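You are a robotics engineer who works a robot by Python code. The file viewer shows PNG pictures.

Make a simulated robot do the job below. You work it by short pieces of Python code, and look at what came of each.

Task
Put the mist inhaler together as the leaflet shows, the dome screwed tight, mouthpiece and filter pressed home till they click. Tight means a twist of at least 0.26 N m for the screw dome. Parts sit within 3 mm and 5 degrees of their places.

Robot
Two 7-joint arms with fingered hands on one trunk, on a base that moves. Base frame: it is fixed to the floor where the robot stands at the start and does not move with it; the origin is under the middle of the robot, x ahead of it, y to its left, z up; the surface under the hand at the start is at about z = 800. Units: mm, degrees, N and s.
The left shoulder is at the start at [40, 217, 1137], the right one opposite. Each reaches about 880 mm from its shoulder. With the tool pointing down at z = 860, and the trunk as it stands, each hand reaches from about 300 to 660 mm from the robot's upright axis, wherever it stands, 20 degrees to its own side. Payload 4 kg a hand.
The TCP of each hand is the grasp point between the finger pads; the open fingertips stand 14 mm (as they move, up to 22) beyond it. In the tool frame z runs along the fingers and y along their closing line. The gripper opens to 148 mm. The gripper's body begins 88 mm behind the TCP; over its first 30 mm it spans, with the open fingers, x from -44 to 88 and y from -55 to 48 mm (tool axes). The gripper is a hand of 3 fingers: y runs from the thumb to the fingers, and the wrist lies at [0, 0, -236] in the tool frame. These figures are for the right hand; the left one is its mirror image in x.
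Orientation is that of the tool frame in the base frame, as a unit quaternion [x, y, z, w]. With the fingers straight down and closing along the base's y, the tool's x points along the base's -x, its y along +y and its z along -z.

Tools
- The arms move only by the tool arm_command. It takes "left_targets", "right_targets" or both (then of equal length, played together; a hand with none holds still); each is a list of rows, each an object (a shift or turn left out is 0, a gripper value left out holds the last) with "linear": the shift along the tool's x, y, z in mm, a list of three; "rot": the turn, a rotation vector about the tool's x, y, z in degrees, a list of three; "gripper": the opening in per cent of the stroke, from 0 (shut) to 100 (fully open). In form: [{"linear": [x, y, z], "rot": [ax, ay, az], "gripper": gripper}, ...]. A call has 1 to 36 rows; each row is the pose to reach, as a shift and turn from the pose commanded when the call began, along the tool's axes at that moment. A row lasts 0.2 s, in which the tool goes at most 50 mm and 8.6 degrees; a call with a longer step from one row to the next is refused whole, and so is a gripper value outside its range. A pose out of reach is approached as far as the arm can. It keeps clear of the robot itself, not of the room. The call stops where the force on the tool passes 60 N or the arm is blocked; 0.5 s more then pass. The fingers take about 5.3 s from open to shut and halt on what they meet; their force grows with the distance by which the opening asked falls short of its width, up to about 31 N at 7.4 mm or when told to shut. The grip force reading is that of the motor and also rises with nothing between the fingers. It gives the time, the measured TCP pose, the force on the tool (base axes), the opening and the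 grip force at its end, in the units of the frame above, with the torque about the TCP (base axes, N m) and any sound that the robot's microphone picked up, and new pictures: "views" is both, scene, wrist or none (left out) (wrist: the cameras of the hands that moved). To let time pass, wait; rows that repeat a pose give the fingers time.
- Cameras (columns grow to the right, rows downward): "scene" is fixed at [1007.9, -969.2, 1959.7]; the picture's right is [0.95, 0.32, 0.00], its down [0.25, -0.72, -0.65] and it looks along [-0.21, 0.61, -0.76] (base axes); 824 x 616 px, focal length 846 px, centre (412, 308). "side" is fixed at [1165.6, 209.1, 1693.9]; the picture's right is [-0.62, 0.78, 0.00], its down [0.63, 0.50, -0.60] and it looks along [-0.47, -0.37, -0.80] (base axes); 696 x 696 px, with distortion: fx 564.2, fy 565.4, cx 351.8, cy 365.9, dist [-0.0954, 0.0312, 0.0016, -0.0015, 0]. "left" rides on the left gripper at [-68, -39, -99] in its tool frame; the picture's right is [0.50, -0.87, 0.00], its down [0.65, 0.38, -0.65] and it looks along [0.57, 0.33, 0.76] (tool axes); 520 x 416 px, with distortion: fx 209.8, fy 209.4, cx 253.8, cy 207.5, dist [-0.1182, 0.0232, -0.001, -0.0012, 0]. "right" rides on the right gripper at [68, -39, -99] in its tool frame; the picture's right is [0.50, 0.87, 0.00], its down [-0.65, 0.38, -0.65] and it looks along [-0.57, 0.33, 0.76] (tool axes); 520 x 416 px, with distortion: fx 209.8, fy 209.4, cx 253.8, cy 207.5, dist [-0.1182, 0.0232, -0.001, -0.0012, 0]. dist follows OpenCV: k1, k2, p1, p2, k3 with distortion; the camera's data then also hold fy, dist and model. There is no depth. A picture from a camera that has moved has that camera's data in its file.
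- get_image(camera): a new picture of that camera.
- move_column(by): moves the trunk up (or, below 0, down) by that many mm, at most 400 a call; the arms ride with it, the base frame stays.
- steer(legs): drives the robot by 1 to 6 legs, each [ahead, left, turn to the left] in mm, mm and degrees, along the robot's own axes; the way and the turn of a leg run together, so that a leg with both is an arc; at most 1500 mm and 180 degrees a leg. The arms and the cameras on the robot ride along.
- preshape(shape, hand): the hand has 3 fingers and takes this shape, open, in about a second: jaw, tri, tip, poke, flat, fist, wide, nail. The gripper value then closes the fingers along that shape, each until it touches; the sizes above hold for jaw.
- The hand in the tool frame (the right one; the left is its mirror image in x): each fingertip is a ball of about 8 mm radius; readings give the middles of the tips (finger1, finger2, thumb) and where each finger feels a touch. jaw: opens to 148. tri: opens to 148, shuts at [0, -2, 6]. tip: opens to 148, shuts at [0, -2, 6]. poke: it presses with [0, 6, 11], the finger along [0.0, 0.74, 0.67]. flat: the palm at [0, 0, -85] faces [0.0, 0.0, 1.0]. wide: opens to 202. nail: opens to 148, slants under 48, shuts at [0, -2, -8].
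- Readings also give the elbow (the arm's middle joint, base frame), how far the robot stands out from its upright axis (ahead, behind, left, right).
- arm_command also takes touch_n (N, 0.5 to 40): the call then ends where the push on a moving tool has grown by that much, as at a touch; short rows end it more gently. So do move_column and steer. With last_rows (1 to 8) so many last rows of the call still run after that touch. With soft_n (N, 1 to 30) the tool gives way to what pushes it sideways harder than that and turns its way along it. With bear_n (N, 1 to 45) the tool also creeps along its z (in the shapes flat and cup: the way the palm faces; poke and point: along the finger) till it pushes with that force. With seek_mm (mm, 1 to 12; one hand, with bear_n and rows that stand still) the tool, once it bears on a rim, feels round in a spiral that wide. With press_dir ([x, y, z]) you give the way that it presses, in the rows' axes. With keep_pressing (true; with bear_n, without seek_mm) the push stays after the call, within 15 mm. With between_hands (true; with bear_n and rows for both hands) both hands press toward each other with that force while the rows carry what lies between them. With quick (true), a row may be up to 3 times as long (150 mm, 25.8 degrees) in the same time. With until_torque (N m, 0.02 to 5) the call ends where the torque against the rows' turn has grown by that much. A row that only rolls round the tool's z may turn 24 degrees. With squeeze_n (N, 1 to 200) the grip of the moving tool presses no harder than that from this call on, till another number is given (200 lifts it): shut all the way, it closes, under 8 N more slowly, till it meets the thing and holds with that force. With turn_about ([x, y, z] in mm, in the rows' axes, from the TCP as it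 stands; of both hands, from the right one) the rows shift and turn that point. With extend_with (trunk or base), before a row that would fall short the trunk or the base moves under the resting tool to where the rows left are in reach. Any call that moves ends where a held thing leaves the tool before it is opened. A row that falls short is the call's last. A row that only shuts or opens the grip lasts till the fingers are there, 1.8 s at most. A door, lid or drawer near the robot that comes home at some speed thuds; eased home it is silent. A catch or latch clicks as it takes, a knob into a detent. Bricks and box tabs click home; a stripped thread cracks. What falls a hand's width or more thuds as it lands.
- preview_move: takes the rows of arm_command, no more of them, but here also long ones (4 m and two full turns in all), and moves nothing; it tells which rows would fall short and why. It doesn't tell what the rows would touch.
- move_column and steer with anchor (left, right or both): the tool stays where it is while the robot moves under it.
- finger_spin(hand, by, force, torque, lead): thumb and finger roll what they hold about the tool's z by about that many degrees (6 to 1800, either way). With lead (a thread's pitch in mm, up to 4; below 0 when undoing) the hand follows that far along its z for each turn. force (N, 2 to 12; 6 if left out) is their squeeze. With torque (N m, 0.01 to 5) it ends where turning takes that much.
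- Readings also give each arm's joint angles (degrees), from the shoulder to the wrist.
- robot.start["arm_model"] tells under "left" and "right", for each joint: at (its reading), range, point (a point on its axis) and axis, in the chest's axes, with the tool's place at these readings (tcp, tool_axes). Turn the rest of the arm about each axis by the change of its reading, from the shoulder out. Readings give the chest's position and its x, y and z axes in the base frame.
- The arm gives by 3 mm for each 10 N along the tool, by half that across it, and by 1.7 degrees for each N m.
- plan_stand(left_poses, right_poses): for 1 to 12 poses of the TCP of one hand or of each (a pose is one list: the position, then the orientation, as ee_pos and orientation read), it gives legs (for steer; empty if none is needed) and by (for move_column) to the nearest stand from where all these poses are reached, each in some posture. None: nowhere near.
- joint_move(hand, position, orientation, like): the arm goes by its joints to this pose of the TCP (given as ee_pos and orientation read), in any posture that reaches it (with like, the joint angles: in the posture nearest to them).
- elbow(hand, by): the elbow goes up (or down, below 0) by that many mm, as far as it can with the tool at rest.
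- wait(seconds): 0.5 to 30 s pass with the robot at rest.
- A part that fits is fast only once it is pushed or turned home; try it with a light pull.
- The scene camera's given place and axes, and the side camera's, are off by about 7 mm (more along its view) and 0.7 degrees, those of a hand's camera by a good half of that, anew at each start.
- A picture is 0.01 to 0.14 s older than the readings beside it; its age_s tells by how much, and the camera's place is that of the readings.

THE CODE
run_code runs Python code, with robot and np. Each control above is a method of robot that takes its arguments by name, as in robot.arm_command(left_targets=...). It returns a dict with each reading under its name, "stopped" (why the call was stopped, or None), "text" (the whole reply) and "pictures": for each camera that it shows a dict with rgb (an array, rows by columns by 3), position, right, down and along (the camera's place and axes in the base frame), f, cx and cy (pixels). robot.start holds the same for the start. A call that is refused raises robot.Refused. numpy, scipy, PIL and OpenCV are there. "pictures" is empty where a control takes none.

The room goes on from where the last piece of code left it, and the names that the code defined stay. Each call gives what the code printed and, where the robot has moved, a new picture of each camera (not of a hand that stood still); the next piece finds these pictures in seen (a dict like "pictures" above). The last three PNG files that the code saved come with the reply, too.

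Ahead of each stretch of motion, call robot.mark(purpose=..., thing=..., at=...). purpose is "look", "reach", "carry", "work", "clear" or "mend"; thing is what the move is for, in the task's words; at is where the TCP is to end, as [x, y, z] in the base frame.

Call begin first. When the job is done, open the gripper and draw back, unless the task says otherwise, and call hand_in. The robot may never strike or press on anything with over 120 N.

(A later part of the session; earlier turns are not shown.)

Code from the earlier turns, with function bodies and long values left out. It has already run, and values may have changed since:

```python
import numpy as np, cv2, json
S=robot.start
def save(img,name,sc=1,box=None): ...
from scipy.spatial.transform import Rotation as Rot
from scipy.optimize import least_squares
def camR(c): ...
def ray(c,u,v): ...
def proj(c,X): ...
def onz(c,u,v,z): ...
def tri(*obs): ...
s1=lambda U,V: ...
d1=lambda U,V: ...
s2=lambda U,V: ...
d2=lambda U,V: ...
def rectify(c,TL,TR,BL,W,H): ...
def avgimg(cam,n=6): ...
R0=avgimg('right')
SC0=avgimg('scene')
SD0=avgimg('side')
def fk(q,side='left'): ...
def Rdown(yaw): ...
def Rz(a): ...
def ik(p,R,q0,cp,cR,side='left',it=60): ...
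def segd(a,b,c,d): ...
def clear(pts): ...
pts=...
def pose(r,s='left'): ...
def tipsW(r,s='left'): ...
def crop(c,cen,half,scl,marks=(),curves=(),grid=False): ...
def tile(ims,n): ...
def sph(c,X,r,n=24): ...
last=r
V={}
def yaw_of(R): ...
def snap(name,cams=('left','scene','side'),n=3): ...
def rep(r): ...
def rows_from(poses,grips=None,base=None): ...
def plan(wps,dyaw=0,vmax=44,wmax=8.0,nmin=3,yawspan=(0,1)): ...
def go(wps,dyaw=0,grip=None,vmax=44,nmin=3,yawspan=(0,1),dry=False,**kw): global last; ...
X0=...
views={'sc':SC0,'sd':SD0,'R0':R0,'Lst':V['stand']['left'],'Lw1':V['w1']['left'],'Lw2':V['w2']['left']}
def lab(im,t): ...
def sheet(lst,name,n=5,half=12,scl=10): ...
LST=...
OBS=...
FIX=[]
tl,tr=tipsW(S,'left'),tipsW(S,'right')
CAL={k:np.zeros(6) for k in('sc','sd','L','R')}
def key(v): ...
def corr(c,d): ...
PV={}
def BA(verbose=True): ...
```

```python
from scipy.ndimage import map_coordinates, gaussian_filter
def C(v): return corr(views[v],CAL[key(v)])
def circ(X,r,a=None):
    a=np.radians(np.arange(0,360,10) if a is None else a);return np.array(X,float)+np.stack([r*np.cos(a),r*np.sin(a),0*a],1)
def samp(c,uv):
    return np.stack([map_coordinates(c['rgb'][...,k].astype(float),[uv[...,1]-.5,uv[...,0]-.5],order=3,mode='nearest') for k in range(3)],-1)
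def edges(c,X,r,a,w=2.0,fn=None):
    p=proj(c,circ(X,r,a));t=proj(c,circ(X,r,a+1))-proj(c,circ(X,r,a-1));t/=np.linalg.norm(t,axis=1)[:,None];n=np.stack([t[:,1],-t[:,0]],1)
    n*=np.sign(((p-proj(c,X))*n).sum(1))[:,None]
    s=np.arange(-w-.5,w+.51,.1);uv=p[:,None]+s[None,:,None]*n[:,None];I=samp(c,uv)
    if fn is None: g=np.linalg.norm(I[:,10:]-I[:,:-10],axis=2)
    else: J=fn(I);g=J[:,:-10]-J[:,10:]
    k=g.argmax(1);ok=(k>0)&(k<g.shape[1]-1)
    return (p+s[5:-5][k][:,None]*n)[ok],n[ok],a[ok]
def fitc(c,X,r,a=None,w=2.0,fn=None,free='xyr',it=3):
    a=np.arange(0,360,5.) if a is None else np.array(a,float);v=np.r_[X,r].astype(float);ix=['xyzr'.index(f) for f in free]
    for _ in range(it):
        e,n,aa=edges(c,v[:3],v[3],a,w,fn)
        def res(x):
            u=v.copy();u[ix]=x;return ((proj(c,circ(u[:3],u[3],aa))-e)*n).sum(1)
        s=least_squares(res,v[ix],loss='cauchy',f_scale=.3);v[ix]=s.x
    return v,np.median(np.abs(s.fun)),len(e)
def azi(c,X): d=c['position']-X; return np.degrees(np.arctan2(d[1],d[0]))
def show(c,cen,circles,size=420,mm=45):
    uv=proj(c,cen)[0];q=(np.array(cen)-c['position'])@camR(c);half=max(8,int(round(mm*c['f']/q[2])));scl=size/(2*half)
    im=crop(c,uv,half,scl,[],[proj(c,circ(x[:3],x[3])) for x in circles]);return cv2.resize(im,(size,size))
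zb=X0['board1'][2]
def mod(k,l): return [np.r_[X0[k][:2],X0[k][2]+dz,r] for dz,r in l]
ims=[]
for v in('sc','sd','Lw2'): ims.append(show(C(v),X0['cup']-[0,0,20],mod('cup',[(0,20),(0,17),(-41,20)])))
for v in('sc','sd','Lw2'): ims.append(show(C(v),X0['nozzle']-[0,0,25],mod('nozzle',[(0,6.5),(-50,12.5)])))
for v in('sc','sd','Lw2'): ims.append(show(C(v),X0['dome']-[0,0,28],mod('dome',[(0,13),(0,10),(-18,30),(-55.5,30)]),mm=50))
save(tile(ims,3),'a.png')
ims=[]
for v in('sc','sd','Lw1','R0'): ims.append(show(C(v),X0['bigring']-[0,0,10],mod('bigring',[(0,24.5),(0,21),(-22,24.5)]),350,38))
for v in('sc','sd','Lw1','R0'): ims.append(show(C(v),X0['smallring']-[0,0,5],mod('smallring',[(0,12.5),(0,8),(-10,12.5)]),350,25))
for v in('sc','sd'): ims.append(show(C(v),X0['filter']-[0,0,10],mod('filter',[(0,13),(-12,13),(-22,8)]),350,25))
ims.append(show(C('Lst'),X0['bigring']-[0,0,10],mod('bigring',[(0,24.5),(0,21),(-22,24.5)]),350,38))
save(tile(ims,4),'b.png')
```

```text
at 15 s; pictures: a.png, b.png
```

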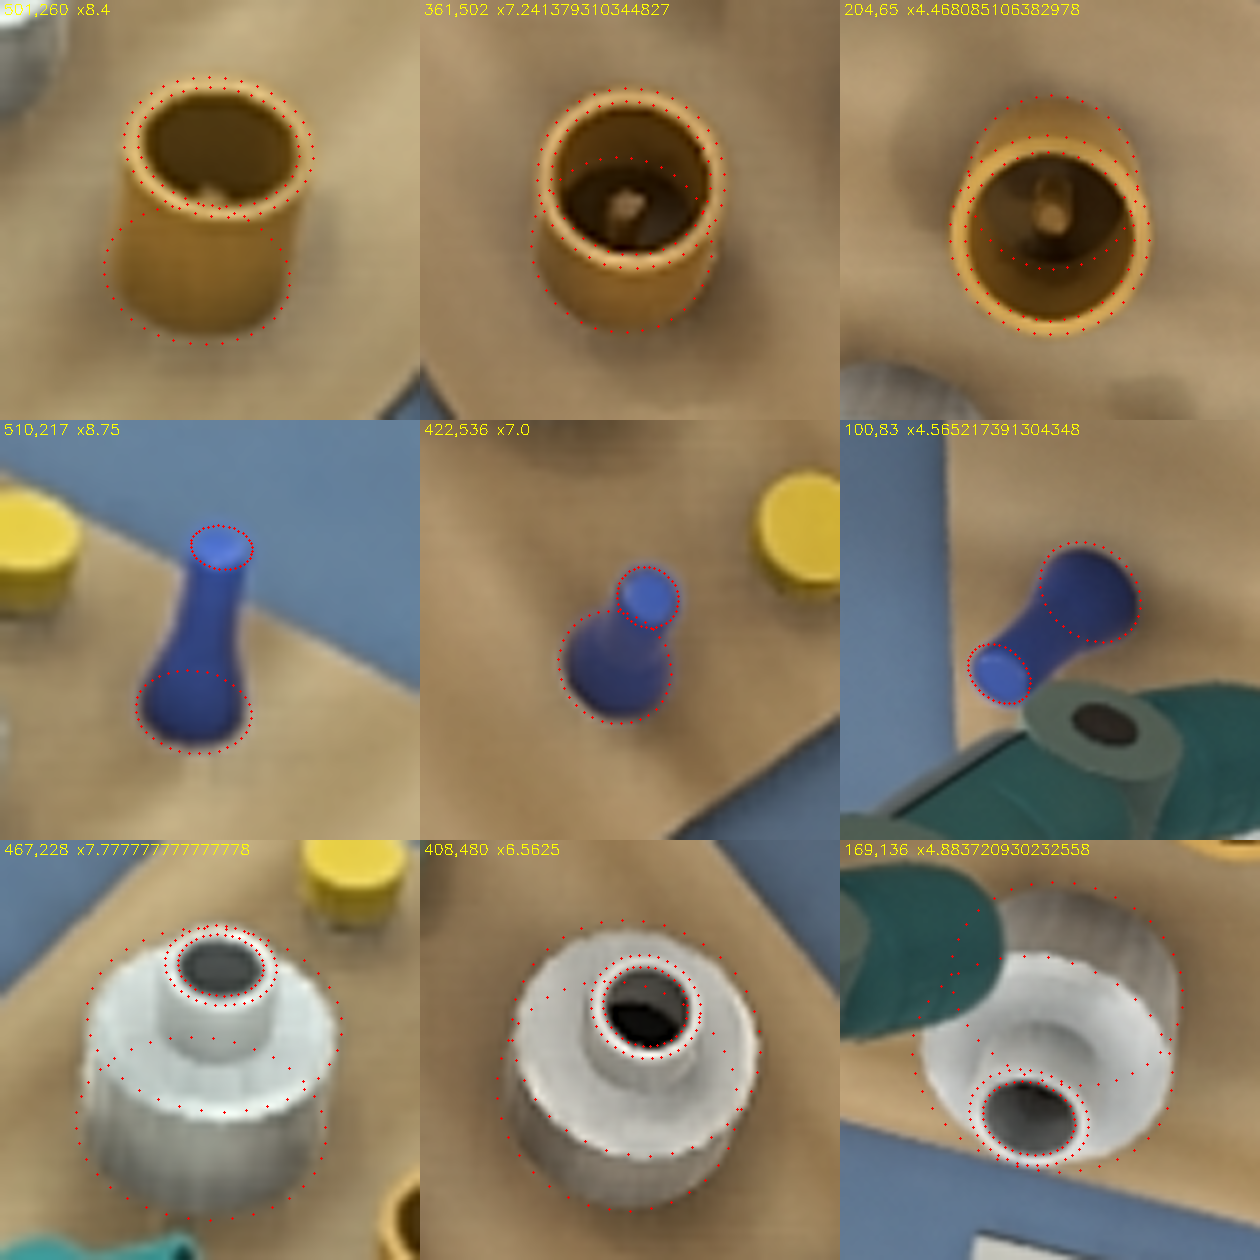

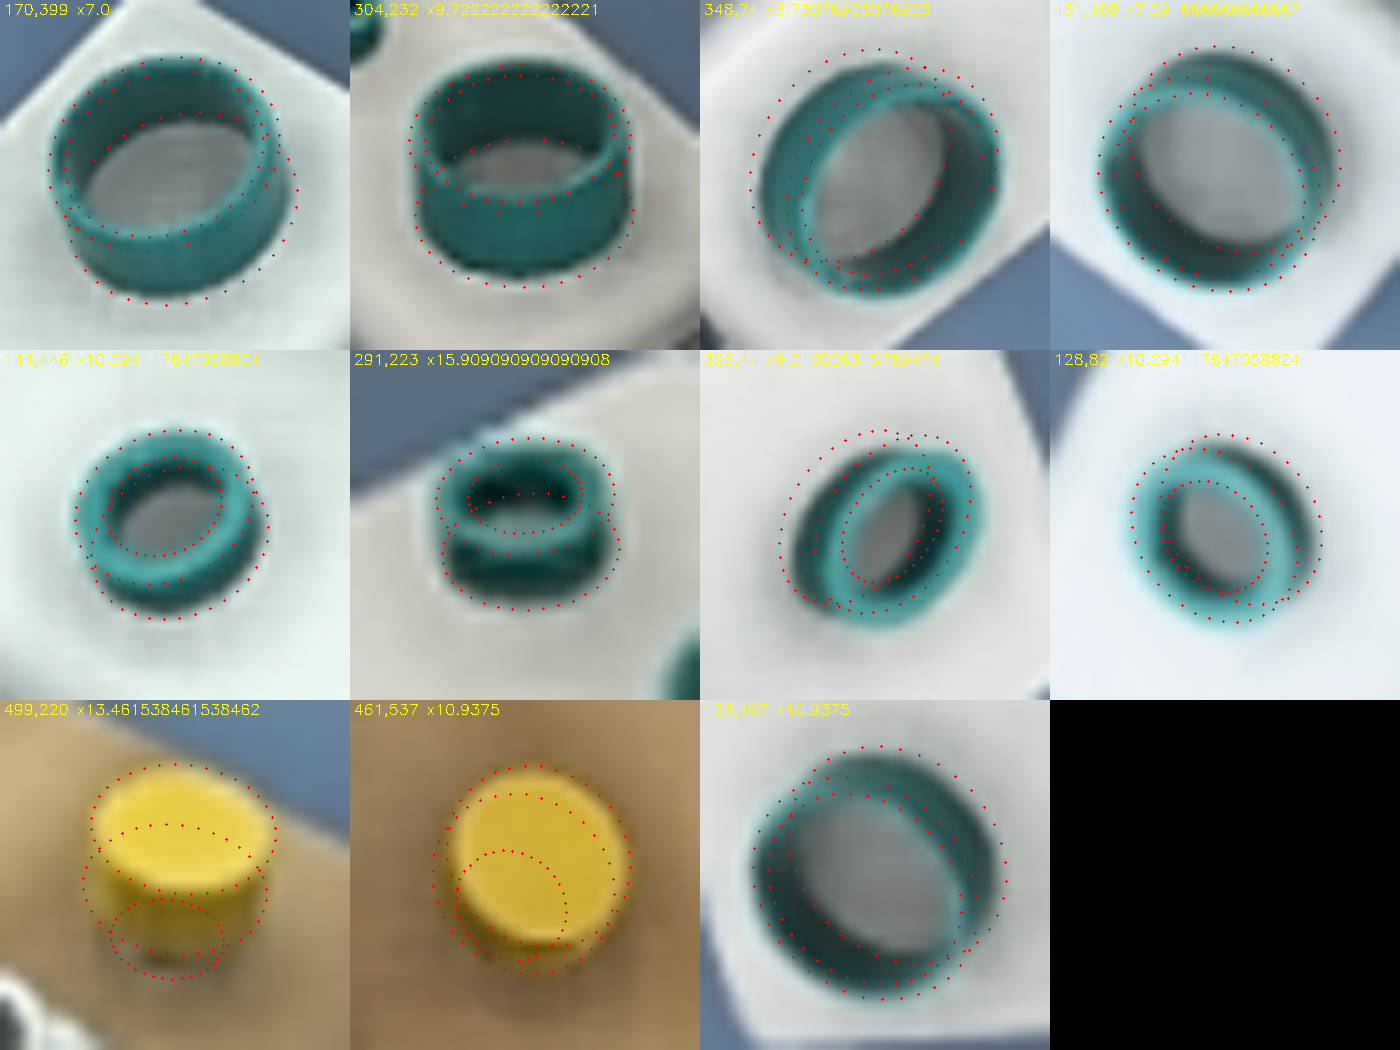

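```python
def setobs(v,k,X,sg=.3):
    global OBS
    uv=proj(C(v),X)[0];OBS=[o for o in OBS if (o[0],o[1])!=(v,k)]+[(v,k,uv[0],uv[1],sg)]
def fitmulti(c,X,arcs,w=2.0,it=3,grow=True):
    # arcs: (dz,r,angles,fn,sign) ; free x,y and common edge bias
    v=np.r_[X[0],X[1],0.]
    for _ in range(it):
        E=[edges(c,[v[0],v[1],X[2]+dz],r+sg*v[2],np.array(a,float),w,fn) for dz,r,a,fn,sg in arcs]
        def res(x): return np.concatenate([((proj(c,circ([x[0],x[1],X[2]+dz],r+sg*x[2],aa))-e)*n).sum(1) for (dz,r,a,fn,sg),(e,n,aa) in zip(arcs,E) if len(aa)]+[[x[2]*(0.1 if grow else 100)]])
        s=least_squares(res,v,loss='cauchy',f_scale=.3);v=s.x
    return np.r_[v[:2],X[2]],round(v[2],2),round(float(np.median(np.abs(s.fun))),2),len(s.fun)
red=lambda I:I[...,0]; nred=lambda I:-I[...,0]; lum=lambda I:I.sum(-1); nlum=lambda I:-I.sum(-1)
def near(c,X,h=75): return azi(c,X)+np.arange(-h,h+1,5.)
def far(c,X,h=75): return near(c,X,h)+180
full=np.arange(0,360,5.)
def ringfit(v,k):
    c=C(v);X=X0[k];r,h=(23.4,21) if k=='bigring' else (11.8,10)
    return fitmulti(c,X,[(0,r,far(c,X,85),nred,1),(-h,r,near(c,X,85),nred,1)],w=2.5)
for v in('sc','sd','R0','Lst','Lw1'):
    for k in('bigring','smallring'):
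        f=ringfit(v,k);print(v,k,f);setobs(v,k,f[0])
for v in('sc','sd','Lw2'):
    f=fitmulti(C(v),X0['cup'],[(0,16.3,full,nred,1)]);print(v,'cup',f);setobs(v,'cup',f[0])
    f=fitmulti(C(v),X0['dome'],[(0,9.5,full,nlum,1)]);print(v,'dome',f);setobs(v,'dome',f[0])
BA()
c=X0['cup']
go([[c[0],c[1],c[2]+35],[c[0],c[1],c[2]-2]],grip=56,vmax=25)
snap('cupg');views['Lcg']=V['cupg']['left']
save(show(C('Lcg'),X0['cup'],mod('cup',[(0,19.5),(0,16.3),(-40,19.5)]),800,60),'a.png')
```

```text
sc bigring (array([ 478.43, -422.37,  874.89]), np.float64(0.59), 0.1, 71)
sc smallring (array([ 461.11, -495.39,  864.05]), np.float64(0.31), 0.09, 71)
sd bigring (array([ 478.37, -423.83,  874.89]), np.float64(0.77), 0.1, 71)
sd smallring (array([ 462.1 , -495.95,  864.05]), np.float64(-0.03), 0.1, 71)
R0 bigring (array([ 480.02, -422.99,  874.89]), np.float64(0.38), 0.09, 71)
R0 smallring (array([ 463.08, -496.07,  864.05]), np.float64(0.34), 0.1, 71)
Lst bigring (array([ 480.81, -422.58,  874.89]), np.float64(0.39), 0.1, 71)
Lst smallring (array([ 463.37, -495.78,  864.05]), np.float64(0.28), 0.1, 71)
Lw1 bigring (array([ 476.1 , -421.38,  874.89]), np.float64(0.91), 0.11, 71)
Lw1 smallring (array([ 458.1 , -495.26,  864.05]), np.float64(0.58), 0.09, 71)
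sc cup (array([879.93,  54.28, 849.82]), np.float64(0.02), 0.09, 73)
sc dome (array([807.1 , 100.2 , 864.51]), np.float64(0.16), 0.09, 73)
sd cup (array([879.85,  55.  , 849.82]), np.float64(0.4), 0.09, 73)
sd dome (array([806.99, 101.84, 864.51]), np.float64(0.68), 0.1, 73)
Lw2 cup (array([879.39,  54.54, 849.82]), np.float64(0.49), 0.1, 73)
Lw2 dome (array([806.91, 101.1 , 864.51]), np.float64(0.75), 0.1, 73)
sc [-2.46 -3.49 -5.45 -0.16  0.39 -0.53] +- [3.69 3.45 3.17 0.14 0.15 0.13]
sd [ 1.8  -0.2   0.59  0.02 -0.25  0.2 ] +- [2.91 2.57 2.36 0.14 0.17 0.12]
L [ 0.16  3.96  1.61 -0.09 -0.1  -0.26] +- [1.29 1.2  1.25 0.15 0.13 0.13]
R [ 2.   -2.74 -2.8   0.25  0.06  0.11] +- [1.89 2.07 1.71 0.25 0.23 0.25]
bigring [ 479.43 -423.12  876.57] +- [1.01 0.92 1.19]
board1 [785.16 230.02 807.85] +- [1.2  1.25 1.28]
board2 [973.13 165.1  807.85] +- [1.31 1.29 1.28]
board3 [ 876.28 -118.65  807.84] +- [1.15 1.06 1.26]
board4 [687.95 -53.54 807.88] +- [1.01 0.85 1.26]
cup [880.51  55.07 848.59] +- [1.14 1.03 1.37]
dome [807.38 101.88 862.64] +- [1.07 0.99 1.3 ]
filter [822.18 182.99 829.85] +- [1.22 1.22 1.75]
mouth_tip [824.71  10.45 858.58] +- [1.12 0.97 1.33]
nozzle [867.92 163.87 857.54] +- [1.19 1.2  1.54]
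smallring [ 462.21 -496.01  865.91] +- [1.1  1.04 1.23]
standbase1 [715.97 143.91 803.44] +- [1.07 1.02 1.37]
standbase2 [ 580.27 -253.94  803.45] +- [0.98 0.88 1.36]
big res []
fix [-1.2  0.4 -0.2  0.3  0.1 -0.2 -1.3 -0.  -0.  -0.7  0.2 -0.7 -0.8 -0.1  1.3  0.7 -1.  -0.1 -0.4 -0.4  0.4  0.4]
t 16.9 stop None p [880.6  56.2 848.8] yaw 29.4 z-axis [-0.03  0.11] F [0.0, 0.3, -0.1] T [0.06, 0.0, 0.01] open 55.2 gf 0.0
   q [77.7, 84.3, -147.4, 53.0, -44.4, 46.9, -56.5] elbow [686.1, 100.4, 1280.9] tips [[-31.6, 18.2, 5.9], [31.2, 18.4, 6.5], [-0.2, -35.9, 5.8]] chest [104.0, 35.2, 1317.1]
   forearm clr 180 ['left_touch: [[-25.5, 16.0, 9.0], -, -]', "left joints allow a turn about the tool's z of: [120.0, -230.0]"]
at 17 s; pictures: scene, left, side, a.png
```

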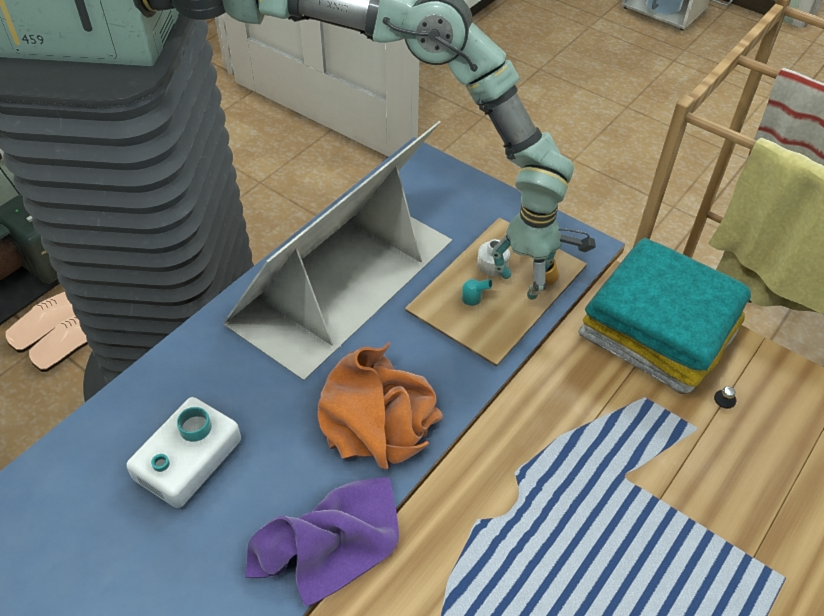

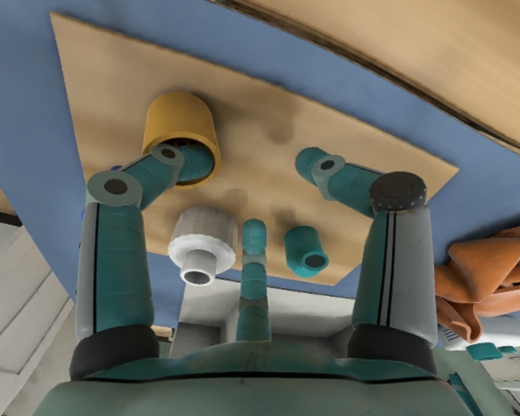

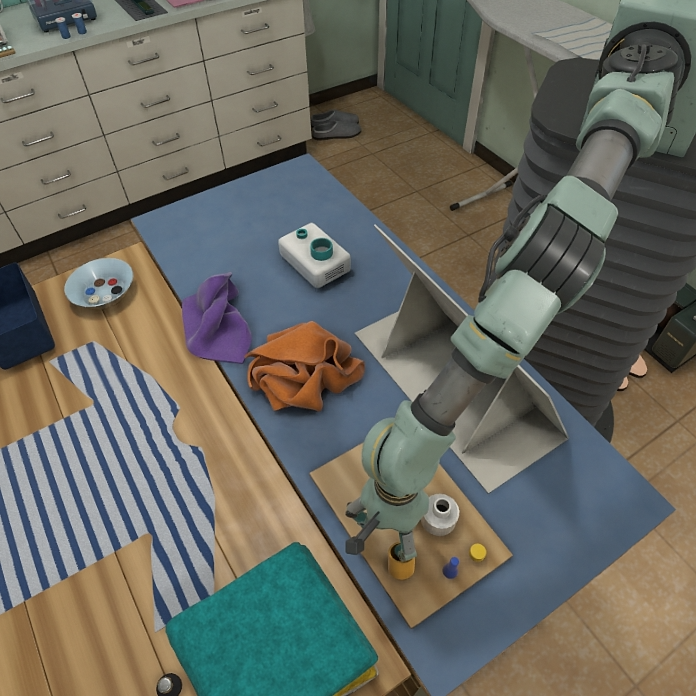

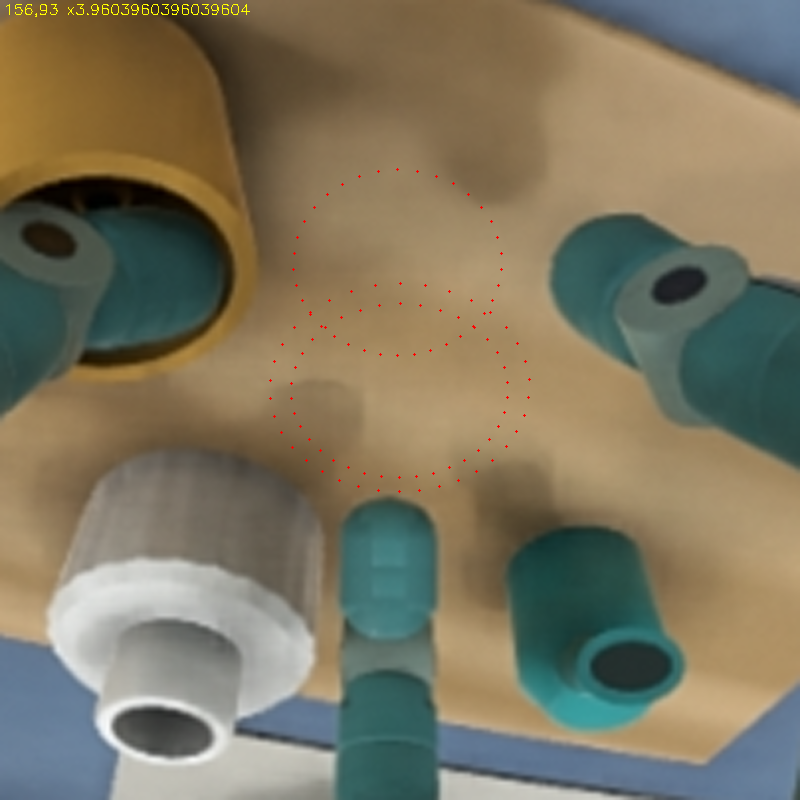

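```python
views['sc_cg']=V['cupg']['scene'];views['sd_cg']=V['cupg']['side']
cc=onz(C('sd_cg'),402,557,848.6);print(cc)
f=fitc(C('Lcg'),[901,88,848.6],16.5,w=6,fn=nred,a=np.arange(-130,0,4.),free='xy');print(f);cc=f[0][:3]
M=[np.r_[cc,19.5],np.r_[cc,16.5],np.r_[cc-[0,0,40.5],19.5]]
ims=[show(C(v),cc-[0,0,20],M) for v in('sc_cg','sd_cg','Lcg')]
ims+=[show(C(v),X0['dome']-[0,0,28],mod('dome',[(0,13),(0,10),(-20,28.5),(-55,28.5)]),mm=50) for v in('sc_cg','sd_cg','Lcg')]
save(tile(ims,3),'a.png')
# swivel-parametrised IK
def swiv(pts):
    s,e,w=pts[1],pts[3],pts[5];a=(w-s)/np.linalg.norm(w-s);up=np.array([0,0,1.])-a*a[2];up/=np.linalg.norm(up);lf=np.cross(up,a)
    return np.degrees(np.arctan2((e-s)@lf,(e-s)@up))
def iks(p,R,sw,q0,cp,cR):
    pt=cR.T@(np.array(p)-cp);Rt=cR.T@R
    def res(q):
        x,Rx,pp,_=fk(q);return np.r_[x-pt,Rot.from_matrix(Rt@Rx.T).as_rotvec()*300,(swiv(pp)-sw)*2]
    s=least_squares(res,q0,method='lm');return s.x,np.linalg.norm(s.fun),fk(s.x)[2]@cR.T+cp
for n_ in('stand','w1','w2','cupg'): print(n_,swiv(fk(V[n_]['r']['left_joint angles'])[2]).round(1))
cp=np.array(last['chest position']);cR=np.array(last['chest axes']).T
for z in(849,870,900,940):
    q=np.array(last['left_joint angles'])
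    for sw in(0,10,20,30,45,60):
        q,e,pp=iks([880.6,56,z],Rdown(30),sw,q,cp,cR);print(z,sw,q.round(),round(e,1))
```

```text
[907.87  97.17 848.6 ]
(array([901.92,  87.51, 848.6 ,  16.5 ]), np.float64(2.6288651515276276), 28)
stand 76.5
w1 84.1
w2 66.5
cupg 22.4
849 0 [  91.   75. -181.   53.  -11.   43.  -71.] 0.0
849 10 [  90.   79. -171.   53.  -26.   44.  -63.] 0.0
849 20 [  82.   83. -154.   53.  -41.   46.  -56.] 0.0
849 30 [  53.   86. -116.   53.  -56.   50.  -51.] 0.0
849 45 [-15.  84. -34.  53. -75.  57. -47.] 0.0
849 60 [-29.  79.  -7.  53. -93.  65. -46.] 0.0
870 0 [ 105.   75. -194.   57.  -11.   43.  -71.] 0.0
870 10 [ 108.   79. -189.   57.  -27.   43.  -63.] 0.0
870 20 [ 111.   83. -182.   57.  -42.   46.  -55.] 0.0
870 30 [ 108.   87. -170.   57.  -56.   50.  -50.] 0.0
870 45 [ 136.   94. -185.   57.  -76.   57.  -45.] 0.0
870 60 [ 137.  100. -173.   57.  -94.   66.  -44.] 0.0
900 0 [ 120.   73. -210.   61.  -11.   43.  -71.] 0.0
900 10 [ 129.   77. -209.   61.  -27.   44.  -62.] 0.0
900 20 [ 141.   81. -211.   61.  -42.   46.  -54.] 0.0
900 30 [ 162.   85. -224.   61.  -57.   50.  -49.] 0.0
900 45 [ 251.   86. -299.   61.  -77.   59.  -44.] 0.0
900 60 [ 294.   81. -329.   61.  -94.   68.  -43.] 0.0
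940 0 [ 135.   70. -223.   66.  -11.   44.  -72.] 0.0
940 10 [ 145.   73. -224.   66.  -27.   45.  -62.] 0.0
940 20 [ 158.   77. -228.   66.  -43.   48.  -54.] 0.0
940 30 [ 177.   79. -237.   66.  -57.   52.  -48.] 0.0
940 45 [ 219.   82. -266.   66.  -76.   61.  -43.] 0.0
940 60 [ 265.   80. -298.   66.  -94.   71.  -42.] 0.0
at 17 s; pictures: a.png
```

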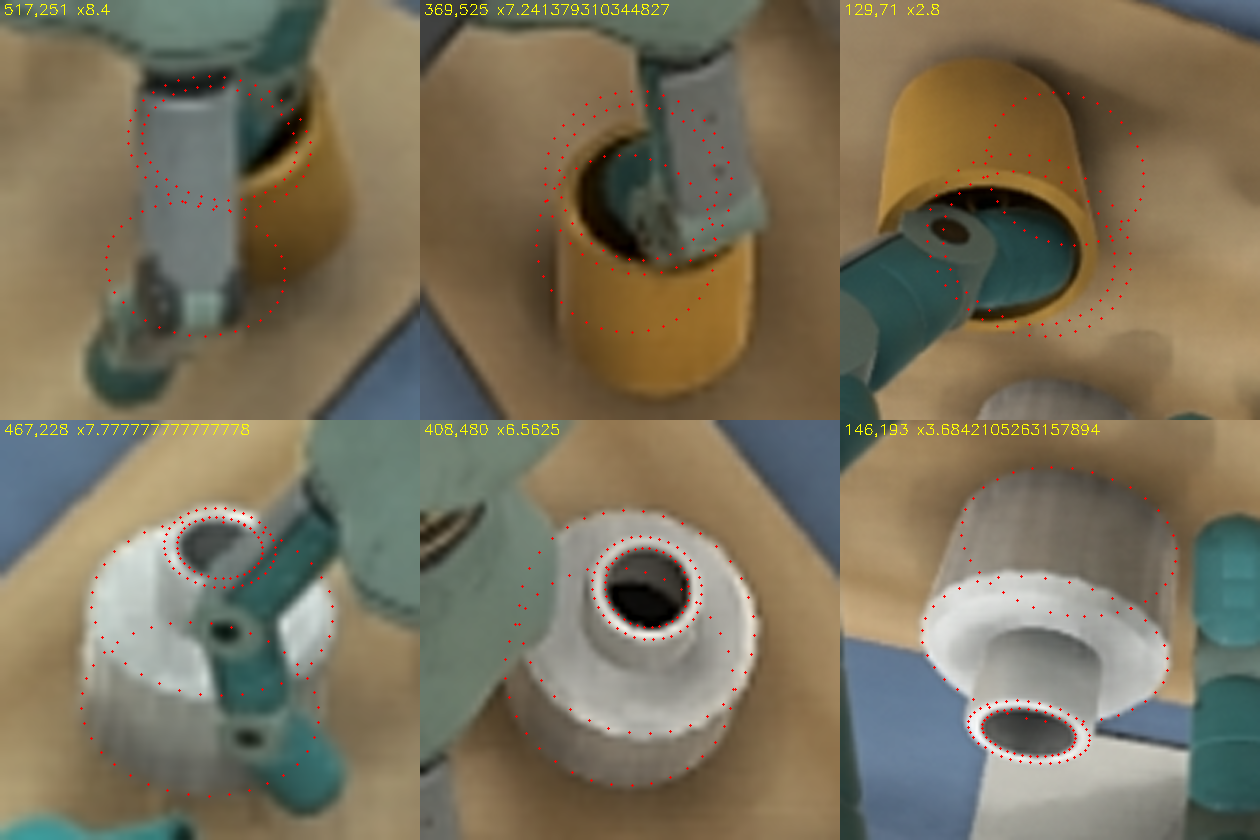

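```python
def cupm(x):
    b=np.array([x[0],x[1],808.]);d=np.array([np.cos(np.radians(x[2])),np.sin(np.radians(x[2])),0]);piv=b+19.5*d
    R=Rot.from_rotvec(np.cross([0,0,1],d)*np.radians(x[3])).as_matrix()
    return [(circ(b+[0,0,h],r)-piv)@R.T+piv for h,r in((0,19.5),(40.5,19.5),(40.5,16.5))]
# hand-picked outline points (view, circle index, u, v)
def px(x0,y0,s,tx,U,W): return (x0+(U-tx)/s,y0+W/s)
OP=[('sc_cg',0,px(517,251,8.4,0,354,215)),('sc_cg',0,px(517,251,8.4,0,300,272)),('sd_cg',0,px(369,525,7.241,420,655,396)),('sd_cg',0,px(369,525,7.241,420,575,355)),('sd_cg',0,px(369,525,7.241,420,735,360)),
('sd_cg',2,px(369,525,7.241,420,578,195)),('sd_cg',2,px(369,525,7.241,420,670,267)),('Lcg',0,px(129,71,2.8,840,980,57)),('Lcg',0,px(129,71,2.8,840,900,105)),('Lcg',0,px(129,71,2.8,840,1060,103)),
('Lcg',2,px(129,71,2.8,840,990,187)),('Lcg',2,px(129,71,2.8,840,1082,260)),('Lcg',2,px(129,71,2.8,840,1000,320))]
def res(x):
    cs=cupm(x);e=[]
    for v,i,uv in OP:
        e.append(cv2.pointPolygonTest((proj(C(v),cs[i])).astype(np.float32).reshape(-1,1,2),(float(uv[0]),float(uv[1])),True))
    return e
s=least_squares(res,[908,105,245,22],diff_step=1e-3);print(s.x,np.round(s.fun,1))
TL=np.array([676,159,1066.]);TR=np.array([540,-239,1066.])
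def ikq1(p,R,q1,q0,cp,cR):
    pt=cR.T@(np.array(p)-cp);Rt=cR.T@R
    def res(q):
        x,Rx,pp,_=fk(q);return np.r_[x-pt,Rot.from_matrix(Rt@Rx.T).as_rotvec()*300,(q[0]-q1)*.1]
    s=least_squares(res,q0,method='lm');return s.x,np.linalg.norm(s.fun[:6]),fk(s.x)[2]@cR.T+cp
G={'cup':[908,105,847],'noz':[868,164,858],'dome':[807,102,835],'mouth':[793,2,835],'filt':[822,183,830]}
for h in(1200,1230,1260):
    for k,p in G.items():
        q,e,pp=ikq1(p,Rdown(30),90,V['w2']['r']['left_joint angles'],np.r_[cp[:2],h],cR);print(h,k,q.round(),round(e,1),pp[3].round(),round(clear(pp)))
```

```text
[913.73 104.02 225.01  20.18] [-0.1  0.6 -0.1 -0.4  0.1 -0.2 -0.8 -0.1  0.3  0.4  0.2 -0.3  0.2]
1200 cup [  90.  102. -119.   56.  -95.   79.  -56.] 0.0 [ 663.  193. 1185.] 106
1200 noz [  90.  115. -112.   70. -106.   82.  -55.] 0.0 [ 625.  265. 1188.] 116
1200 dome [  90.  116. -115.   90. -112.   77.  -33.] 0.0 [ 619.  273. 1187.] 76
1200 mouth [  90.  106. -115.   93. -113.   77.  -18.] 0.0 [ 654.  215. 1187.] 85
1200 filt [  90.  121. -116.   81. -107.   75.  -47.] 0.0 [ 598.  299. 1186.] 102
1230 cup [  90.   98. -129.   53.  -83.   70.  -57.] 0.0 [ 670.  176. 1210.] 124
1230 noz [  90.  112. -120.   67.  -98.   74.  -53.] 0.0 [ 632.  253. 1214.] 125
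1230 dome [  90.  114. -121.   87. -108.   69.  -30.] 0.0 [ 627.  261. 1214.] 86
1230 mouth [  90.  103. -121.   91. -110.   69.  -16.] 0.0 [ 660.  202. 1214.] 101
1230 filt [  90.  119. -124.   78. -101.   67.  -45.] 0.0 [ 608.  287. 1213.] 106
1260 cup [  90.   93. -144.   48.  -64.   62.  -61.] 0.0 [ 678.  148. 1235.] 144
1260 noz [  90.  109. -128.   64.  -89.   66.  -53.] 0.0 [ 642.  237. 1241.] 135
1260 dome [  90.  110. -128.   84. -102.   61.  -28.] 0.0 [ 637.  245. 1241.] 96
1260 mouth [  90.  100. -128.   88. -105.   61.  -13.] 0.0 [ 667.  184. 1241.] 115
1260 filt [  90.  115. -132.   75.  -93.   58.  -45.] 0.0 [ 621.  270. 1239.] 111
at 17 s; pictures: none, as the robot has not moved
```

```python
p,R=pose(last)
robot.mark(purpose='mend',thing='cup',at=(p+[14,16,40]).tolist())
go([p+[6.4,6.4,12],p+[10,10,24],p+[14,16,40]],vmax=2.5)
snap('m1');
```

```text
t 21.7 stop None p [893.1  73.4 888.1] yaw 29.4 z-axis [-0.17  0.19] F [-0.8, 0.2, -1.0] T [-0.01, -0.02, 0.01] open 54.5 gf 0.1
   q [80.6, 91.2, -136.2, 53.4, -63.7, 56.9, -54.3] elbow [676.3, 137.6, 1295.1] tips [[-30.6, 18.5, 6.4], [31.2, 18.4, 6.5], [-0.2, -35.9, 5.8]] chest [104.2, 35.3, 1317.1]
   forearm clr 187 ["left joints allow a turn about the tool's z of: [110.0, -220.0]"]
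at 22 s; pictures: scene, left, side
```

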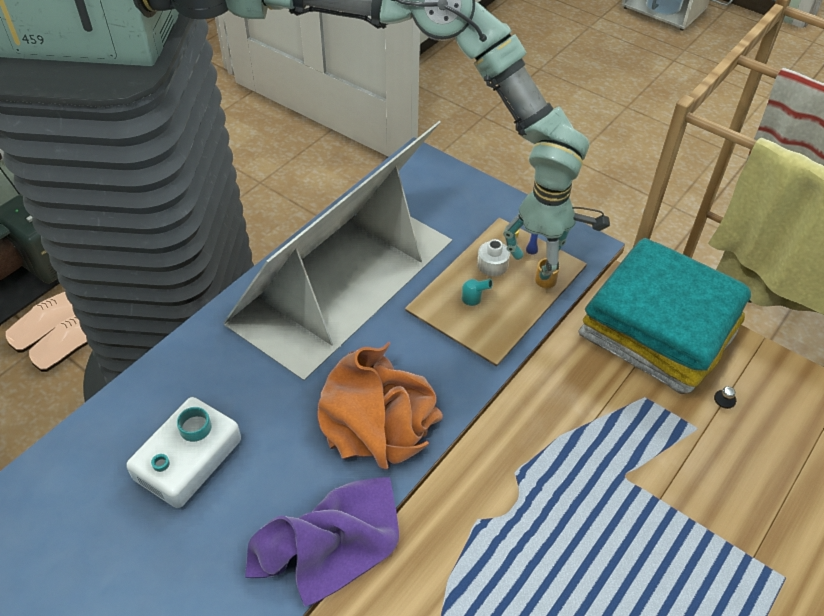

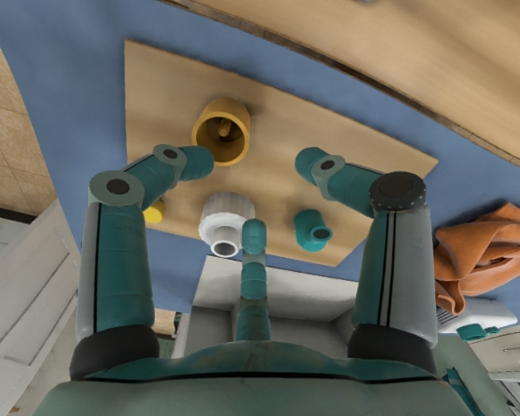

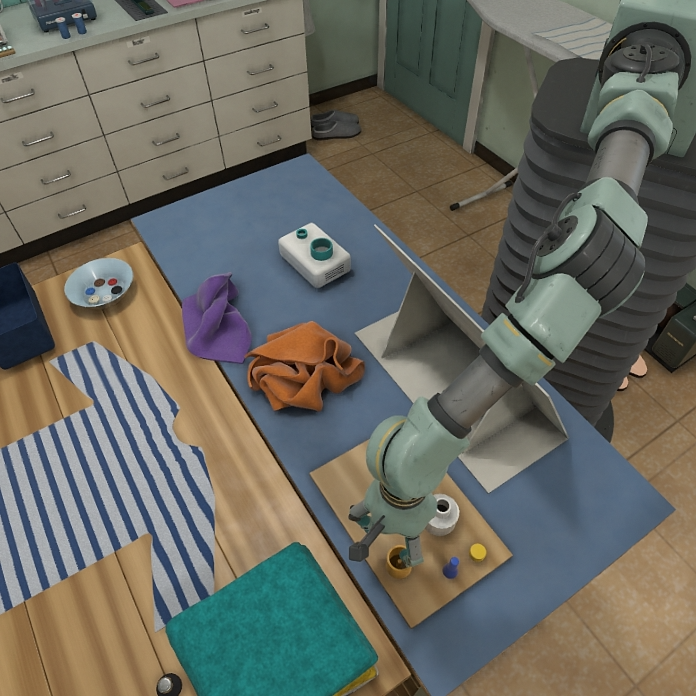

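```python
views['Lm1']=V['m1']['left'];views['sd_m1']=V['m1']['side'];views['sc_m1']=V['m1']['scene']
X0['cup2']=np.array([913.7,104,848.6])
def cornerfit(v,k,nb,L=(4,45)):
    c=C(v);X=X0[k];lines=[]
    for kk in nb:
        d=X0[kk]-X;d[2]=0;d/=np.linalg.norm(d);Q=X+np.linspace(*L,20)[:,None]*d
        p=proj(c,Q);t=proj(c,Q+d)-p;t/=np.linalg.norm(t,axis=1)[:,None];n=np.stack([t[:,1],-t[:,0]],1)
        s=np.arange(-3.5,3.51,.1);I=samp(c,p[:,None]+s[None,:,None]*n[:,None])[...,0];g=np.abs(I[:,10:]-I[:,:-10]);e=p+s[5:-5][g.argmax(1)][:,None]*n
        W=np.array([onz(c,*u,X[2]) for u in e]);m=np.array([-d[1],d[0],0]);lines.append((m[:2],np.median(W@m)))
    xy=np.linalg.solve([l[0] for l in lines],[l[1] for l in lines]);return np.r_[xy,X[2]]
NB={'board1':('board2','board4'),'board2':('board1','board3'),'board3':('board2','board4'),'board4':('board3','board1')}
for v,ks in [('sc','1234'),('sd','1234'),('Lw2','234'),('Lcg','234'),('Lm1','234'),('Lw1','3')]:
    for i in ks:
        k='board'+i;X=cornerfit(v,k,NB[k]);print(v,k,X-X0[k]);setobs(v,k,X)
for v in('Lcg','Lm1'):
    f=fitmulti(C(v),X0['dome'],[(0,9.8,full,nlum,1)]);print(v,'dome',f);setobs(v,'dome',f[0])
for v in('Lm1','sd_m1'):
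    f=fitmulti(C(v),X0['cup2'],[(0,16.5,full,nred,1)],w=3);print(v,'cup2',f);setobs(v,'cup2',f[0])
BA()
save(tile([show(C(v),X0['cup2']-[0,0,20],mod('cup2',[(0,19.5),(0,16.5),(-40.5,19.5)])) for v in('sc_m1','sd_m1','Lm1')],3),'a.png')
```

```text
sc board1 [-0.18 -0.46  0.  ]
sc board2 [ 0.03 -0.38  0.  ]
sc board3 [-0.12  0.3   0.  ]
sc board4 [-0.22  0.02  0.  ]
sd board1 [0.07 0.05 0.  ]
sd board2 [0.39 0.08 0.  ]
sd board3 [0.09 0.66 0.  ]
sd board4 [0.11 0.47 0.  ]
Lw2 board2 [ 0.99 -0.29  0.  ]
Lw2 board3 [ 0.72 -0.6   0.  ]
Lw2 board4 [ 0.41 -0.39  0.  ]
Lcg board2 [-0.2   0.31  0.  ]
Lcg board3 [0.14 0.19 0.  ]
Lcg board4 [0.42 0.33 0.  ]
Lm1 board2 [0.1  1.81 0.  ]
Lm1 board3 [0.01 2.13 0.  ]
Lm1 board4 [0.62 2.4  0.  ]
Lw1 board3 [-0.63  1.61  0.  ]
Lcg dome (array([807.55, 102.05, 862.64]), np.float64(0.33), 0.09, 73)
Lm1 dome (array([807.27, 103.7 , 862.64]), np.float64(0.33), 0.01, 73)
Lm1 cup2 (array([912.6 , 104.83, 848.6 ]), np.float64(-0.24), 1.14, 55)
sd_m1 cup2 (array([910.72,  96.03, 848.6 ]), np.float64(0.25), 0.09, 71)
sc [-2.8  -2.93 -5.81 -0.14  0.41 -0.55] +- [3.47 3.17 2.88 0.13 0.13 0.12]
sd [ 0.9   1.07 -0.35  0.07 -0.2   0.13] +- [2.79 2.42 2.07 0.13 0.16 0.12]
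L [ 0.49  3.49  1.58 -0.15 -0.16 -0.31] +- [1.18 1.03 1.13 0.1  0.11 0.11]
R [ 1.85 -2.64 -2.71  0.23  0.07  0.1 ] +- [1.87 2.04 1.69 0.25 0.23 0.25]
bigring [ 479.72 -423.15  876.54] +- [0.98 0.85 1.14]
board1 [785.2  230.7  807.43] +- [1.06 1.09 1.1 ]
board2 [973.51 165.91 807.43] +- [1.15 1.19 1.1 ]
board3 [ 876.64 -117.85  807.49] +- [1.03 0.98 1.07]
board4 [687.96 -52.91 807.42] +- [0.87 0.73 1.08]
cup [880.68  55.61 848.45] +- [1.05 1.   1.27]
cup2 [918.69 100.49 863.13] +- [1.22 1.09 2.01]
dome [807.5  102.44 862.46] +- [0.99 0.92 1.09]
filter [822.42 183.63 829.71] +- [1.14 1.14 1.61]
mouth_tip [824.96  10.97 858.39] +- [1.04 0.93 1.26]
nozzle [867.97 164.43 857.4 ] +- [1.08 1.13 1.41]
smallring [ 462.51 -496.02  865.82] +- [1.07 0.95 1.17]
standbase1 [716.05 144.44 803.49] +- [1.   0.95 1.25]
standbase2 [ 580.53 -253.87  803.49] +- [0.94 0.84 1.24]
big res [('sd_m1', 'cup2', [-0.7, 8.1])]
fix [-1.3  0.5 -0.3  0.4 -0.  -0.2 -1.4 -0.1 -0.1 -0.8  0.1 -0.8 -0.9 -0.1  1.4  0.7 -0.9  0.  -0.2 -0.4  0.7  0.5]
at 22 s; pictures: a.png
```

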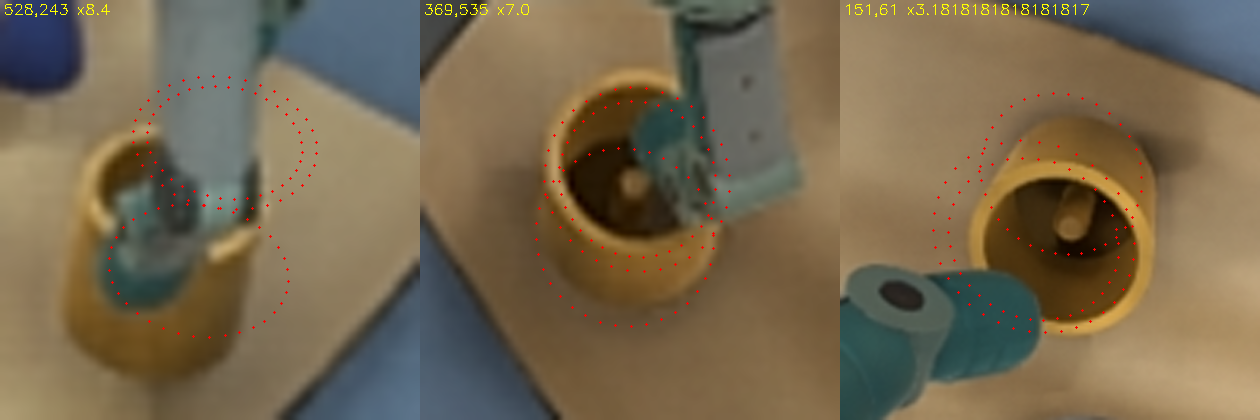

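```python
import inspect
def BA(verbose=True):
    names=sorted({o[1] for o in OBS});ck=list(CAL);lv=sorted({o[0] for o in OBS if o[0][0]=='L'});uv_=sorted({o[0] for o in OBS}|{f[0] for f in FIX})
    def un(x):
        return {k:x[6*i:6*i+6] for i,k in enumerate(ck)},{k:x[24+6*i:30+6*i] for i,k in enumerate(lv)},{k:x[24+6*len(lv)+3*i:27+6*len(lv)+3*i] for i,k in enumerate(names)}
    def res(x):
        C_,D,X=un(x);c0={v:corr(views[v],C_[key(v)]) for v in uv_};cs={v:(corr(c0[v],D[v]) if v in D else c0[v]) for v in uv_};e=[]
        for o in OBS: e+=list((proj(cs[o[0]],X[o[1]])[0]-o[2:4])/(o[4] if len(o)>4 else 0.5))
        for v,Xf,u,w,sg in FIX: e+=list((proj(c0[v],Xf)[0]-[u,w])/sg)
        for k in ck: e+=list(C_[k]/(np.array([5,5,8,.5,.5,.5]) if k[0]=='s' else np.array([3,3,4,.3,.3,.3])))
        for k in lv: e+=list(D[k]/np.array([.7,.7,.7,.1,.1,.1]))
        zb=[X['board%d'%i][2] for i in(1,2,3,4)];e+=list((zb-np.mean(zb))/.2);e.append((X['standbase1'][2]-X['standbase2'][2])/.2)
        return np.array(e)
    x0=np.r_[np.concatenate([CAL[k] for k in ck]),np.concatenate([PV.get(k,np.zeros(6)) for k in lv]),np.concatenate([X0[k] for k in names])]
    s=least_squares(res,x0,loss='soft_l1',f_scale=2,max_nfev=15);C_,D,X=un(s.x);CAL.update(C_);X0.update(X);PV.update(D)
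    sg=un(np.sqrt(np.diag(np.linalg.inv(s.jac.T@s.jac))))
    if verbose:
        for k in ck: print(k,C_[k],'+-',sg[0][k])
        for k in lv: print(k,camR(views[k])@D[k][:3],D[k][3:])
        for k in names:
            if k[:5] not in('board','stand') or k=='board1': print(k,X[k])
        e=s.fun; print('big res',[(o[0],o[1],e[2*i:2*i+2].round(1).tolist()) for i,o in enumerate(OBS) if np.abs(e[2*i:2*i+2]).max()>1.8])
X0['cup2']=np.array([910.7,96.5,848.5])
for v in('Lm1','sd_m1'):
    f=fitmulti(C(v),X0['cup2'],[(0,16.5,full,nred,1)],w=3);print(v,'cup2',f);setobs(v,'cup2',f[0])
BA()
c=X0['cup2']
robot.mark(purpose='mend',thing='cup',at=[c[0],c[1],847])
go([[c[0],c[1],930]],grip=60,vmax=8)
last=robot.move_column(by=-55);rep(last)
snap('m2');views['Lm2']=V['m2']['left']
f=fitmulti(C('Lm2'),X0['cup2'],[(0,16.5,full,nred,1)],w=4);print(f, f[0]-pose(last)[0])
```

```text
Lm1 cup2 (array([910.19,  97.97, 848.5 ]), np.float64(0.38), 0.09, 71)
sd_m1 cup2 (array([911.19,  96.64, 848.5 ]), np.float64(0.25), 0.1, 72)
sc [-2.49 -3.03 -5.46 -0.14  0.39 -0.54] +- [3.51 3.23 3.03 0.13 0.14 0.12]
sd [ 1.89 -0.    0.68  0.03 -0.25  0.17] +- [2.88 2.55 2.23 0.14 0.17 0.12]
L [ 0.69  3.3   1.65 -0.2  -0.16 -0.28] +- [1.25 1.13 1.23 0.11 0.12 0.11]
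R [ 1.95 -2.79 -2.78  0.22  0.06  0.13] +- [1.89 2.06 1.87 0.25 0.24 0.26]
Lcg [-0.08  0.19  0.18] [-0.01 -0.08  0.02]
Lm1 [-0.   -0.83  0.06] [-0.02  0.08  0.02]
Lst [-0.09  0.15 -0.02] [-0.02  0.03  0.  ]
Lw1 [ 0.37 -0.6   0.02] [ 0.08 -0.   -0.01]
Lw2 [-0.65  0.65 -0.21] [-0.04 -0.05 -0.06]
bigring [ 479.51 -423.13  876.55]
board1 [784.87 230.21 807.63]
cup [880.37  55.39 848.64]
cup2 [910.92  96.39 850.32]
dome [807.23 102.24 862.46]
filter [822.07 183.16 830.03]
mouth_tip [824.61  10.81 858.43]
nozzle [867.73 164.02 857.6 ]
smallring [ 462.29 -495.97  865.8 ]
big res []
t 23.9 stop None p [912.7  97.  929.7] yaw 29.4 z-axis [ 0.45 -0.36] F [0.7, 0.8, -0.2] T [0.02, -0.01, 0.0] open 58.6 gf 0.1
   q [77.9, 95.8, -123.5, 51.0, -74.2, 66.4, -58.6] elbow [673.5, 159.9, 1304.5] tips [[-32.3, 18.8, 6.4], [33.2, 18.7, 5.9], [0.5, -37.5, 5.5]] chest [104.8, 34.9, 1317.4]
   forearm clr 206 ["left joints allow a turn about the tool's z of: [110.0, -230.0]"]
t 25.3 stop None p [912.2  96.8 876.2] yaw 29.4 z-axis [ 0.2 -0.3] F [0.3, 0.1, 0.2] T [0.02, 0.01, 0.02] open 58.6 gf 0.1
   q [76.6, 95.8, -122.3, 50.8, -74.1, 66.8, -58.9] elbow [676.2, 159.1, 1250.2] tips [[-32.3, 18.8, 6.4], [33.2, 18.7, 5.9], [0.5, -37.5, 5.5]] chest [104.0, 36.8, 1261.9]
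   forearm clr 160 []
(array([911.09,  97.18, 850.32]), np.float64(0.09), 0.09, 73) [ -1.11   0.38 -25.88]
at 25 s; pictures: scene, right, left, side
```

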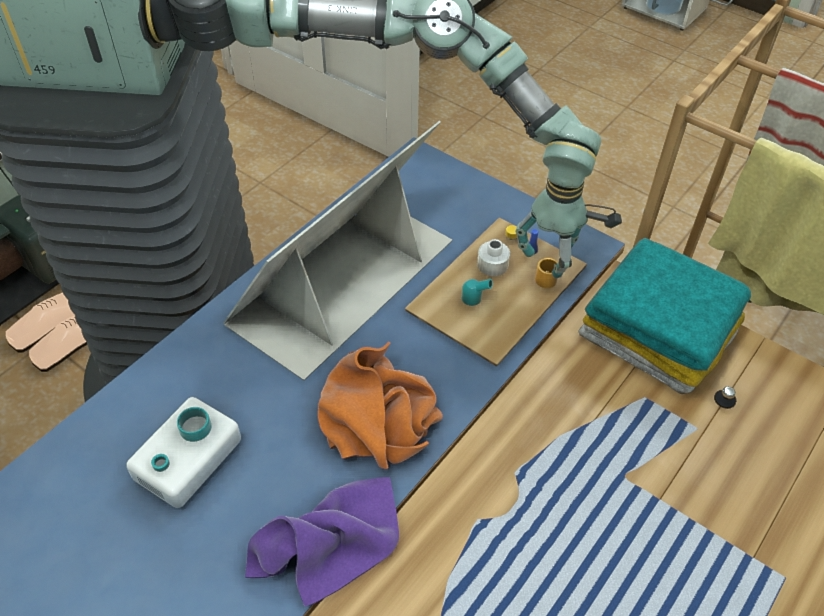

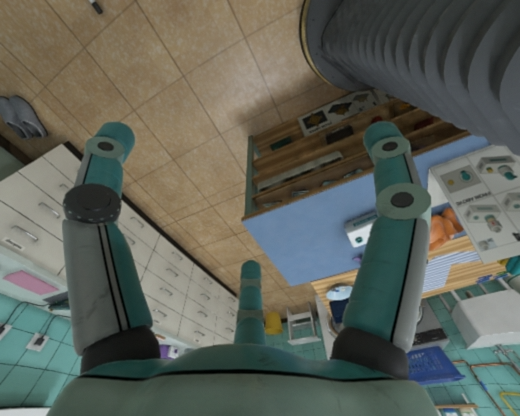

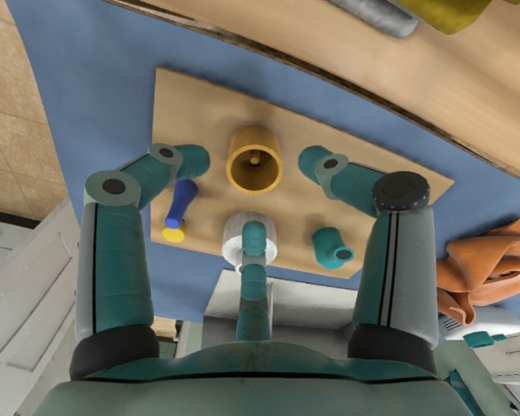

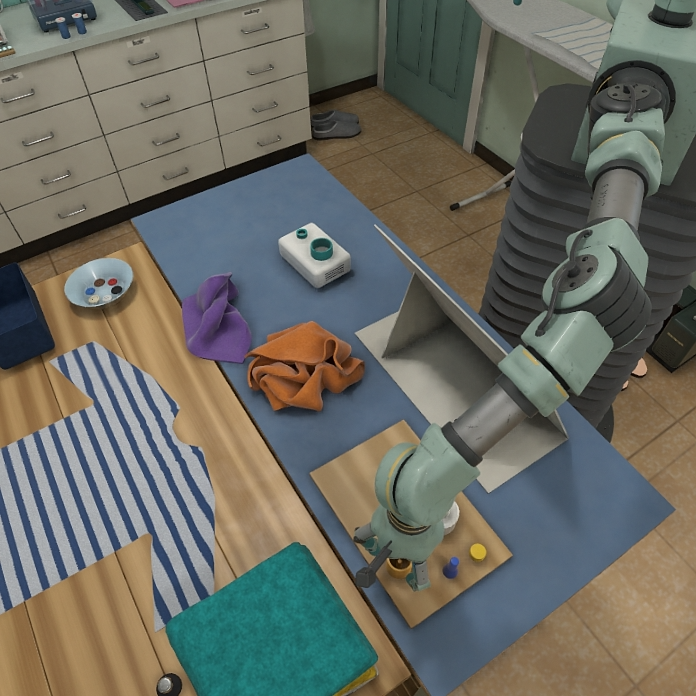

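```python
last=robot.move_column(by=-29);rep(last)
def grip(op,n=2,shift=(0,0,0),**kw):
    global last
    p,R=pose(last)
    last=robot.arm_command(left_targets=[{'linear':(R.T@np.array(shift,float)).tolist(),'gripper':op/148*100}]*n,**kw);rep(last);return last
snap('m3',cams=('left',));views['Lm3']=V['m3']['left']
f=fitmulti(C('Lm3'),np.r_[X0['cup2'][:2],848.6],[(0,16.5,full,nred,1)],w=5);d=f[0]-pose(last)[0];print(f,d)
if f[2]<0.3 and np.linalg.norm(d[:2])<4:
    grip(0,shift=[d[0],d[1],0],squeeze_n=10)
    snap('m4');views['Lm4']=V['m4']['left']
    f=fitmulti(C('Lm4'),f[0],[(0,16.5,full,nred,1)],w=5);print(f,f[0]-pose(last)[0])
    save(show(C('Lm4'),f[0]-[0,0,10],[np.r_[f[0],19.5],np.r_[f[0],16.5],np.r_[f[0]-[0,0,40.5],19.5]],800,50),'a.png')
```

```text
t 26.5 stop None p [912.3  95.8 846.5] yaw 29.4 z-axis [ 0.2 -0.3] F [0.5, -0.1, 0.7] T [-0.04, -0.01, 0.05] open 58.6 gf 0.0
   q [74.2, 95.7, -120.5, 50.9, -73.3, 66.5, -59.0] elbow [672.4, 158.6, 1221.5] tips [[-32.3, 18.8, 6.4], [33.2, 18.7, 5.9], [0.5, -37.5, 5.5]] chest [104.8, 36.6, 1232.6]
   forearm clr 134 []
(array([910.89,  97.06, 848.6 ]), np.float64(0.23), 0.1, 73) [-1.41  1.26  2.1 ]
t 27.5 stop None p [910.2  97.6 845.9] yaw 29.4 z-axis [ 0.2 -0.3] F [0.8, 0.1, 0.3] T [-0.01, -0.02, 0.0] open 32.6 gf 3.5
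   q [74.2, 96.1, -120.2, 51.6, -73.8, 66.3, -58.5] elbow [671.1, 162.7, 1220.0] tips [[-22.9, 13.2, 6.7], [24.5, 14.0, 5.5], [-0.4, -24.1, 7.1]] chest [104.9, 36.3, 1232.6]
   forearm clr 132 ['left_touch: [[-18.3, 9.2, 6.6], [18.0, 11.0, 6.1], [0.7, -18.2, 7.4]]', "left joints allow a turn about the tool's z of: [110.0, -230.0]"]
(array([908.73,  98.02, 848.6 ]), np.float64(0.25), 0.08, 73) [-1.47  0.42  2.7 ]
at 28 s; pictures: scene, right, left, side, a.png
```

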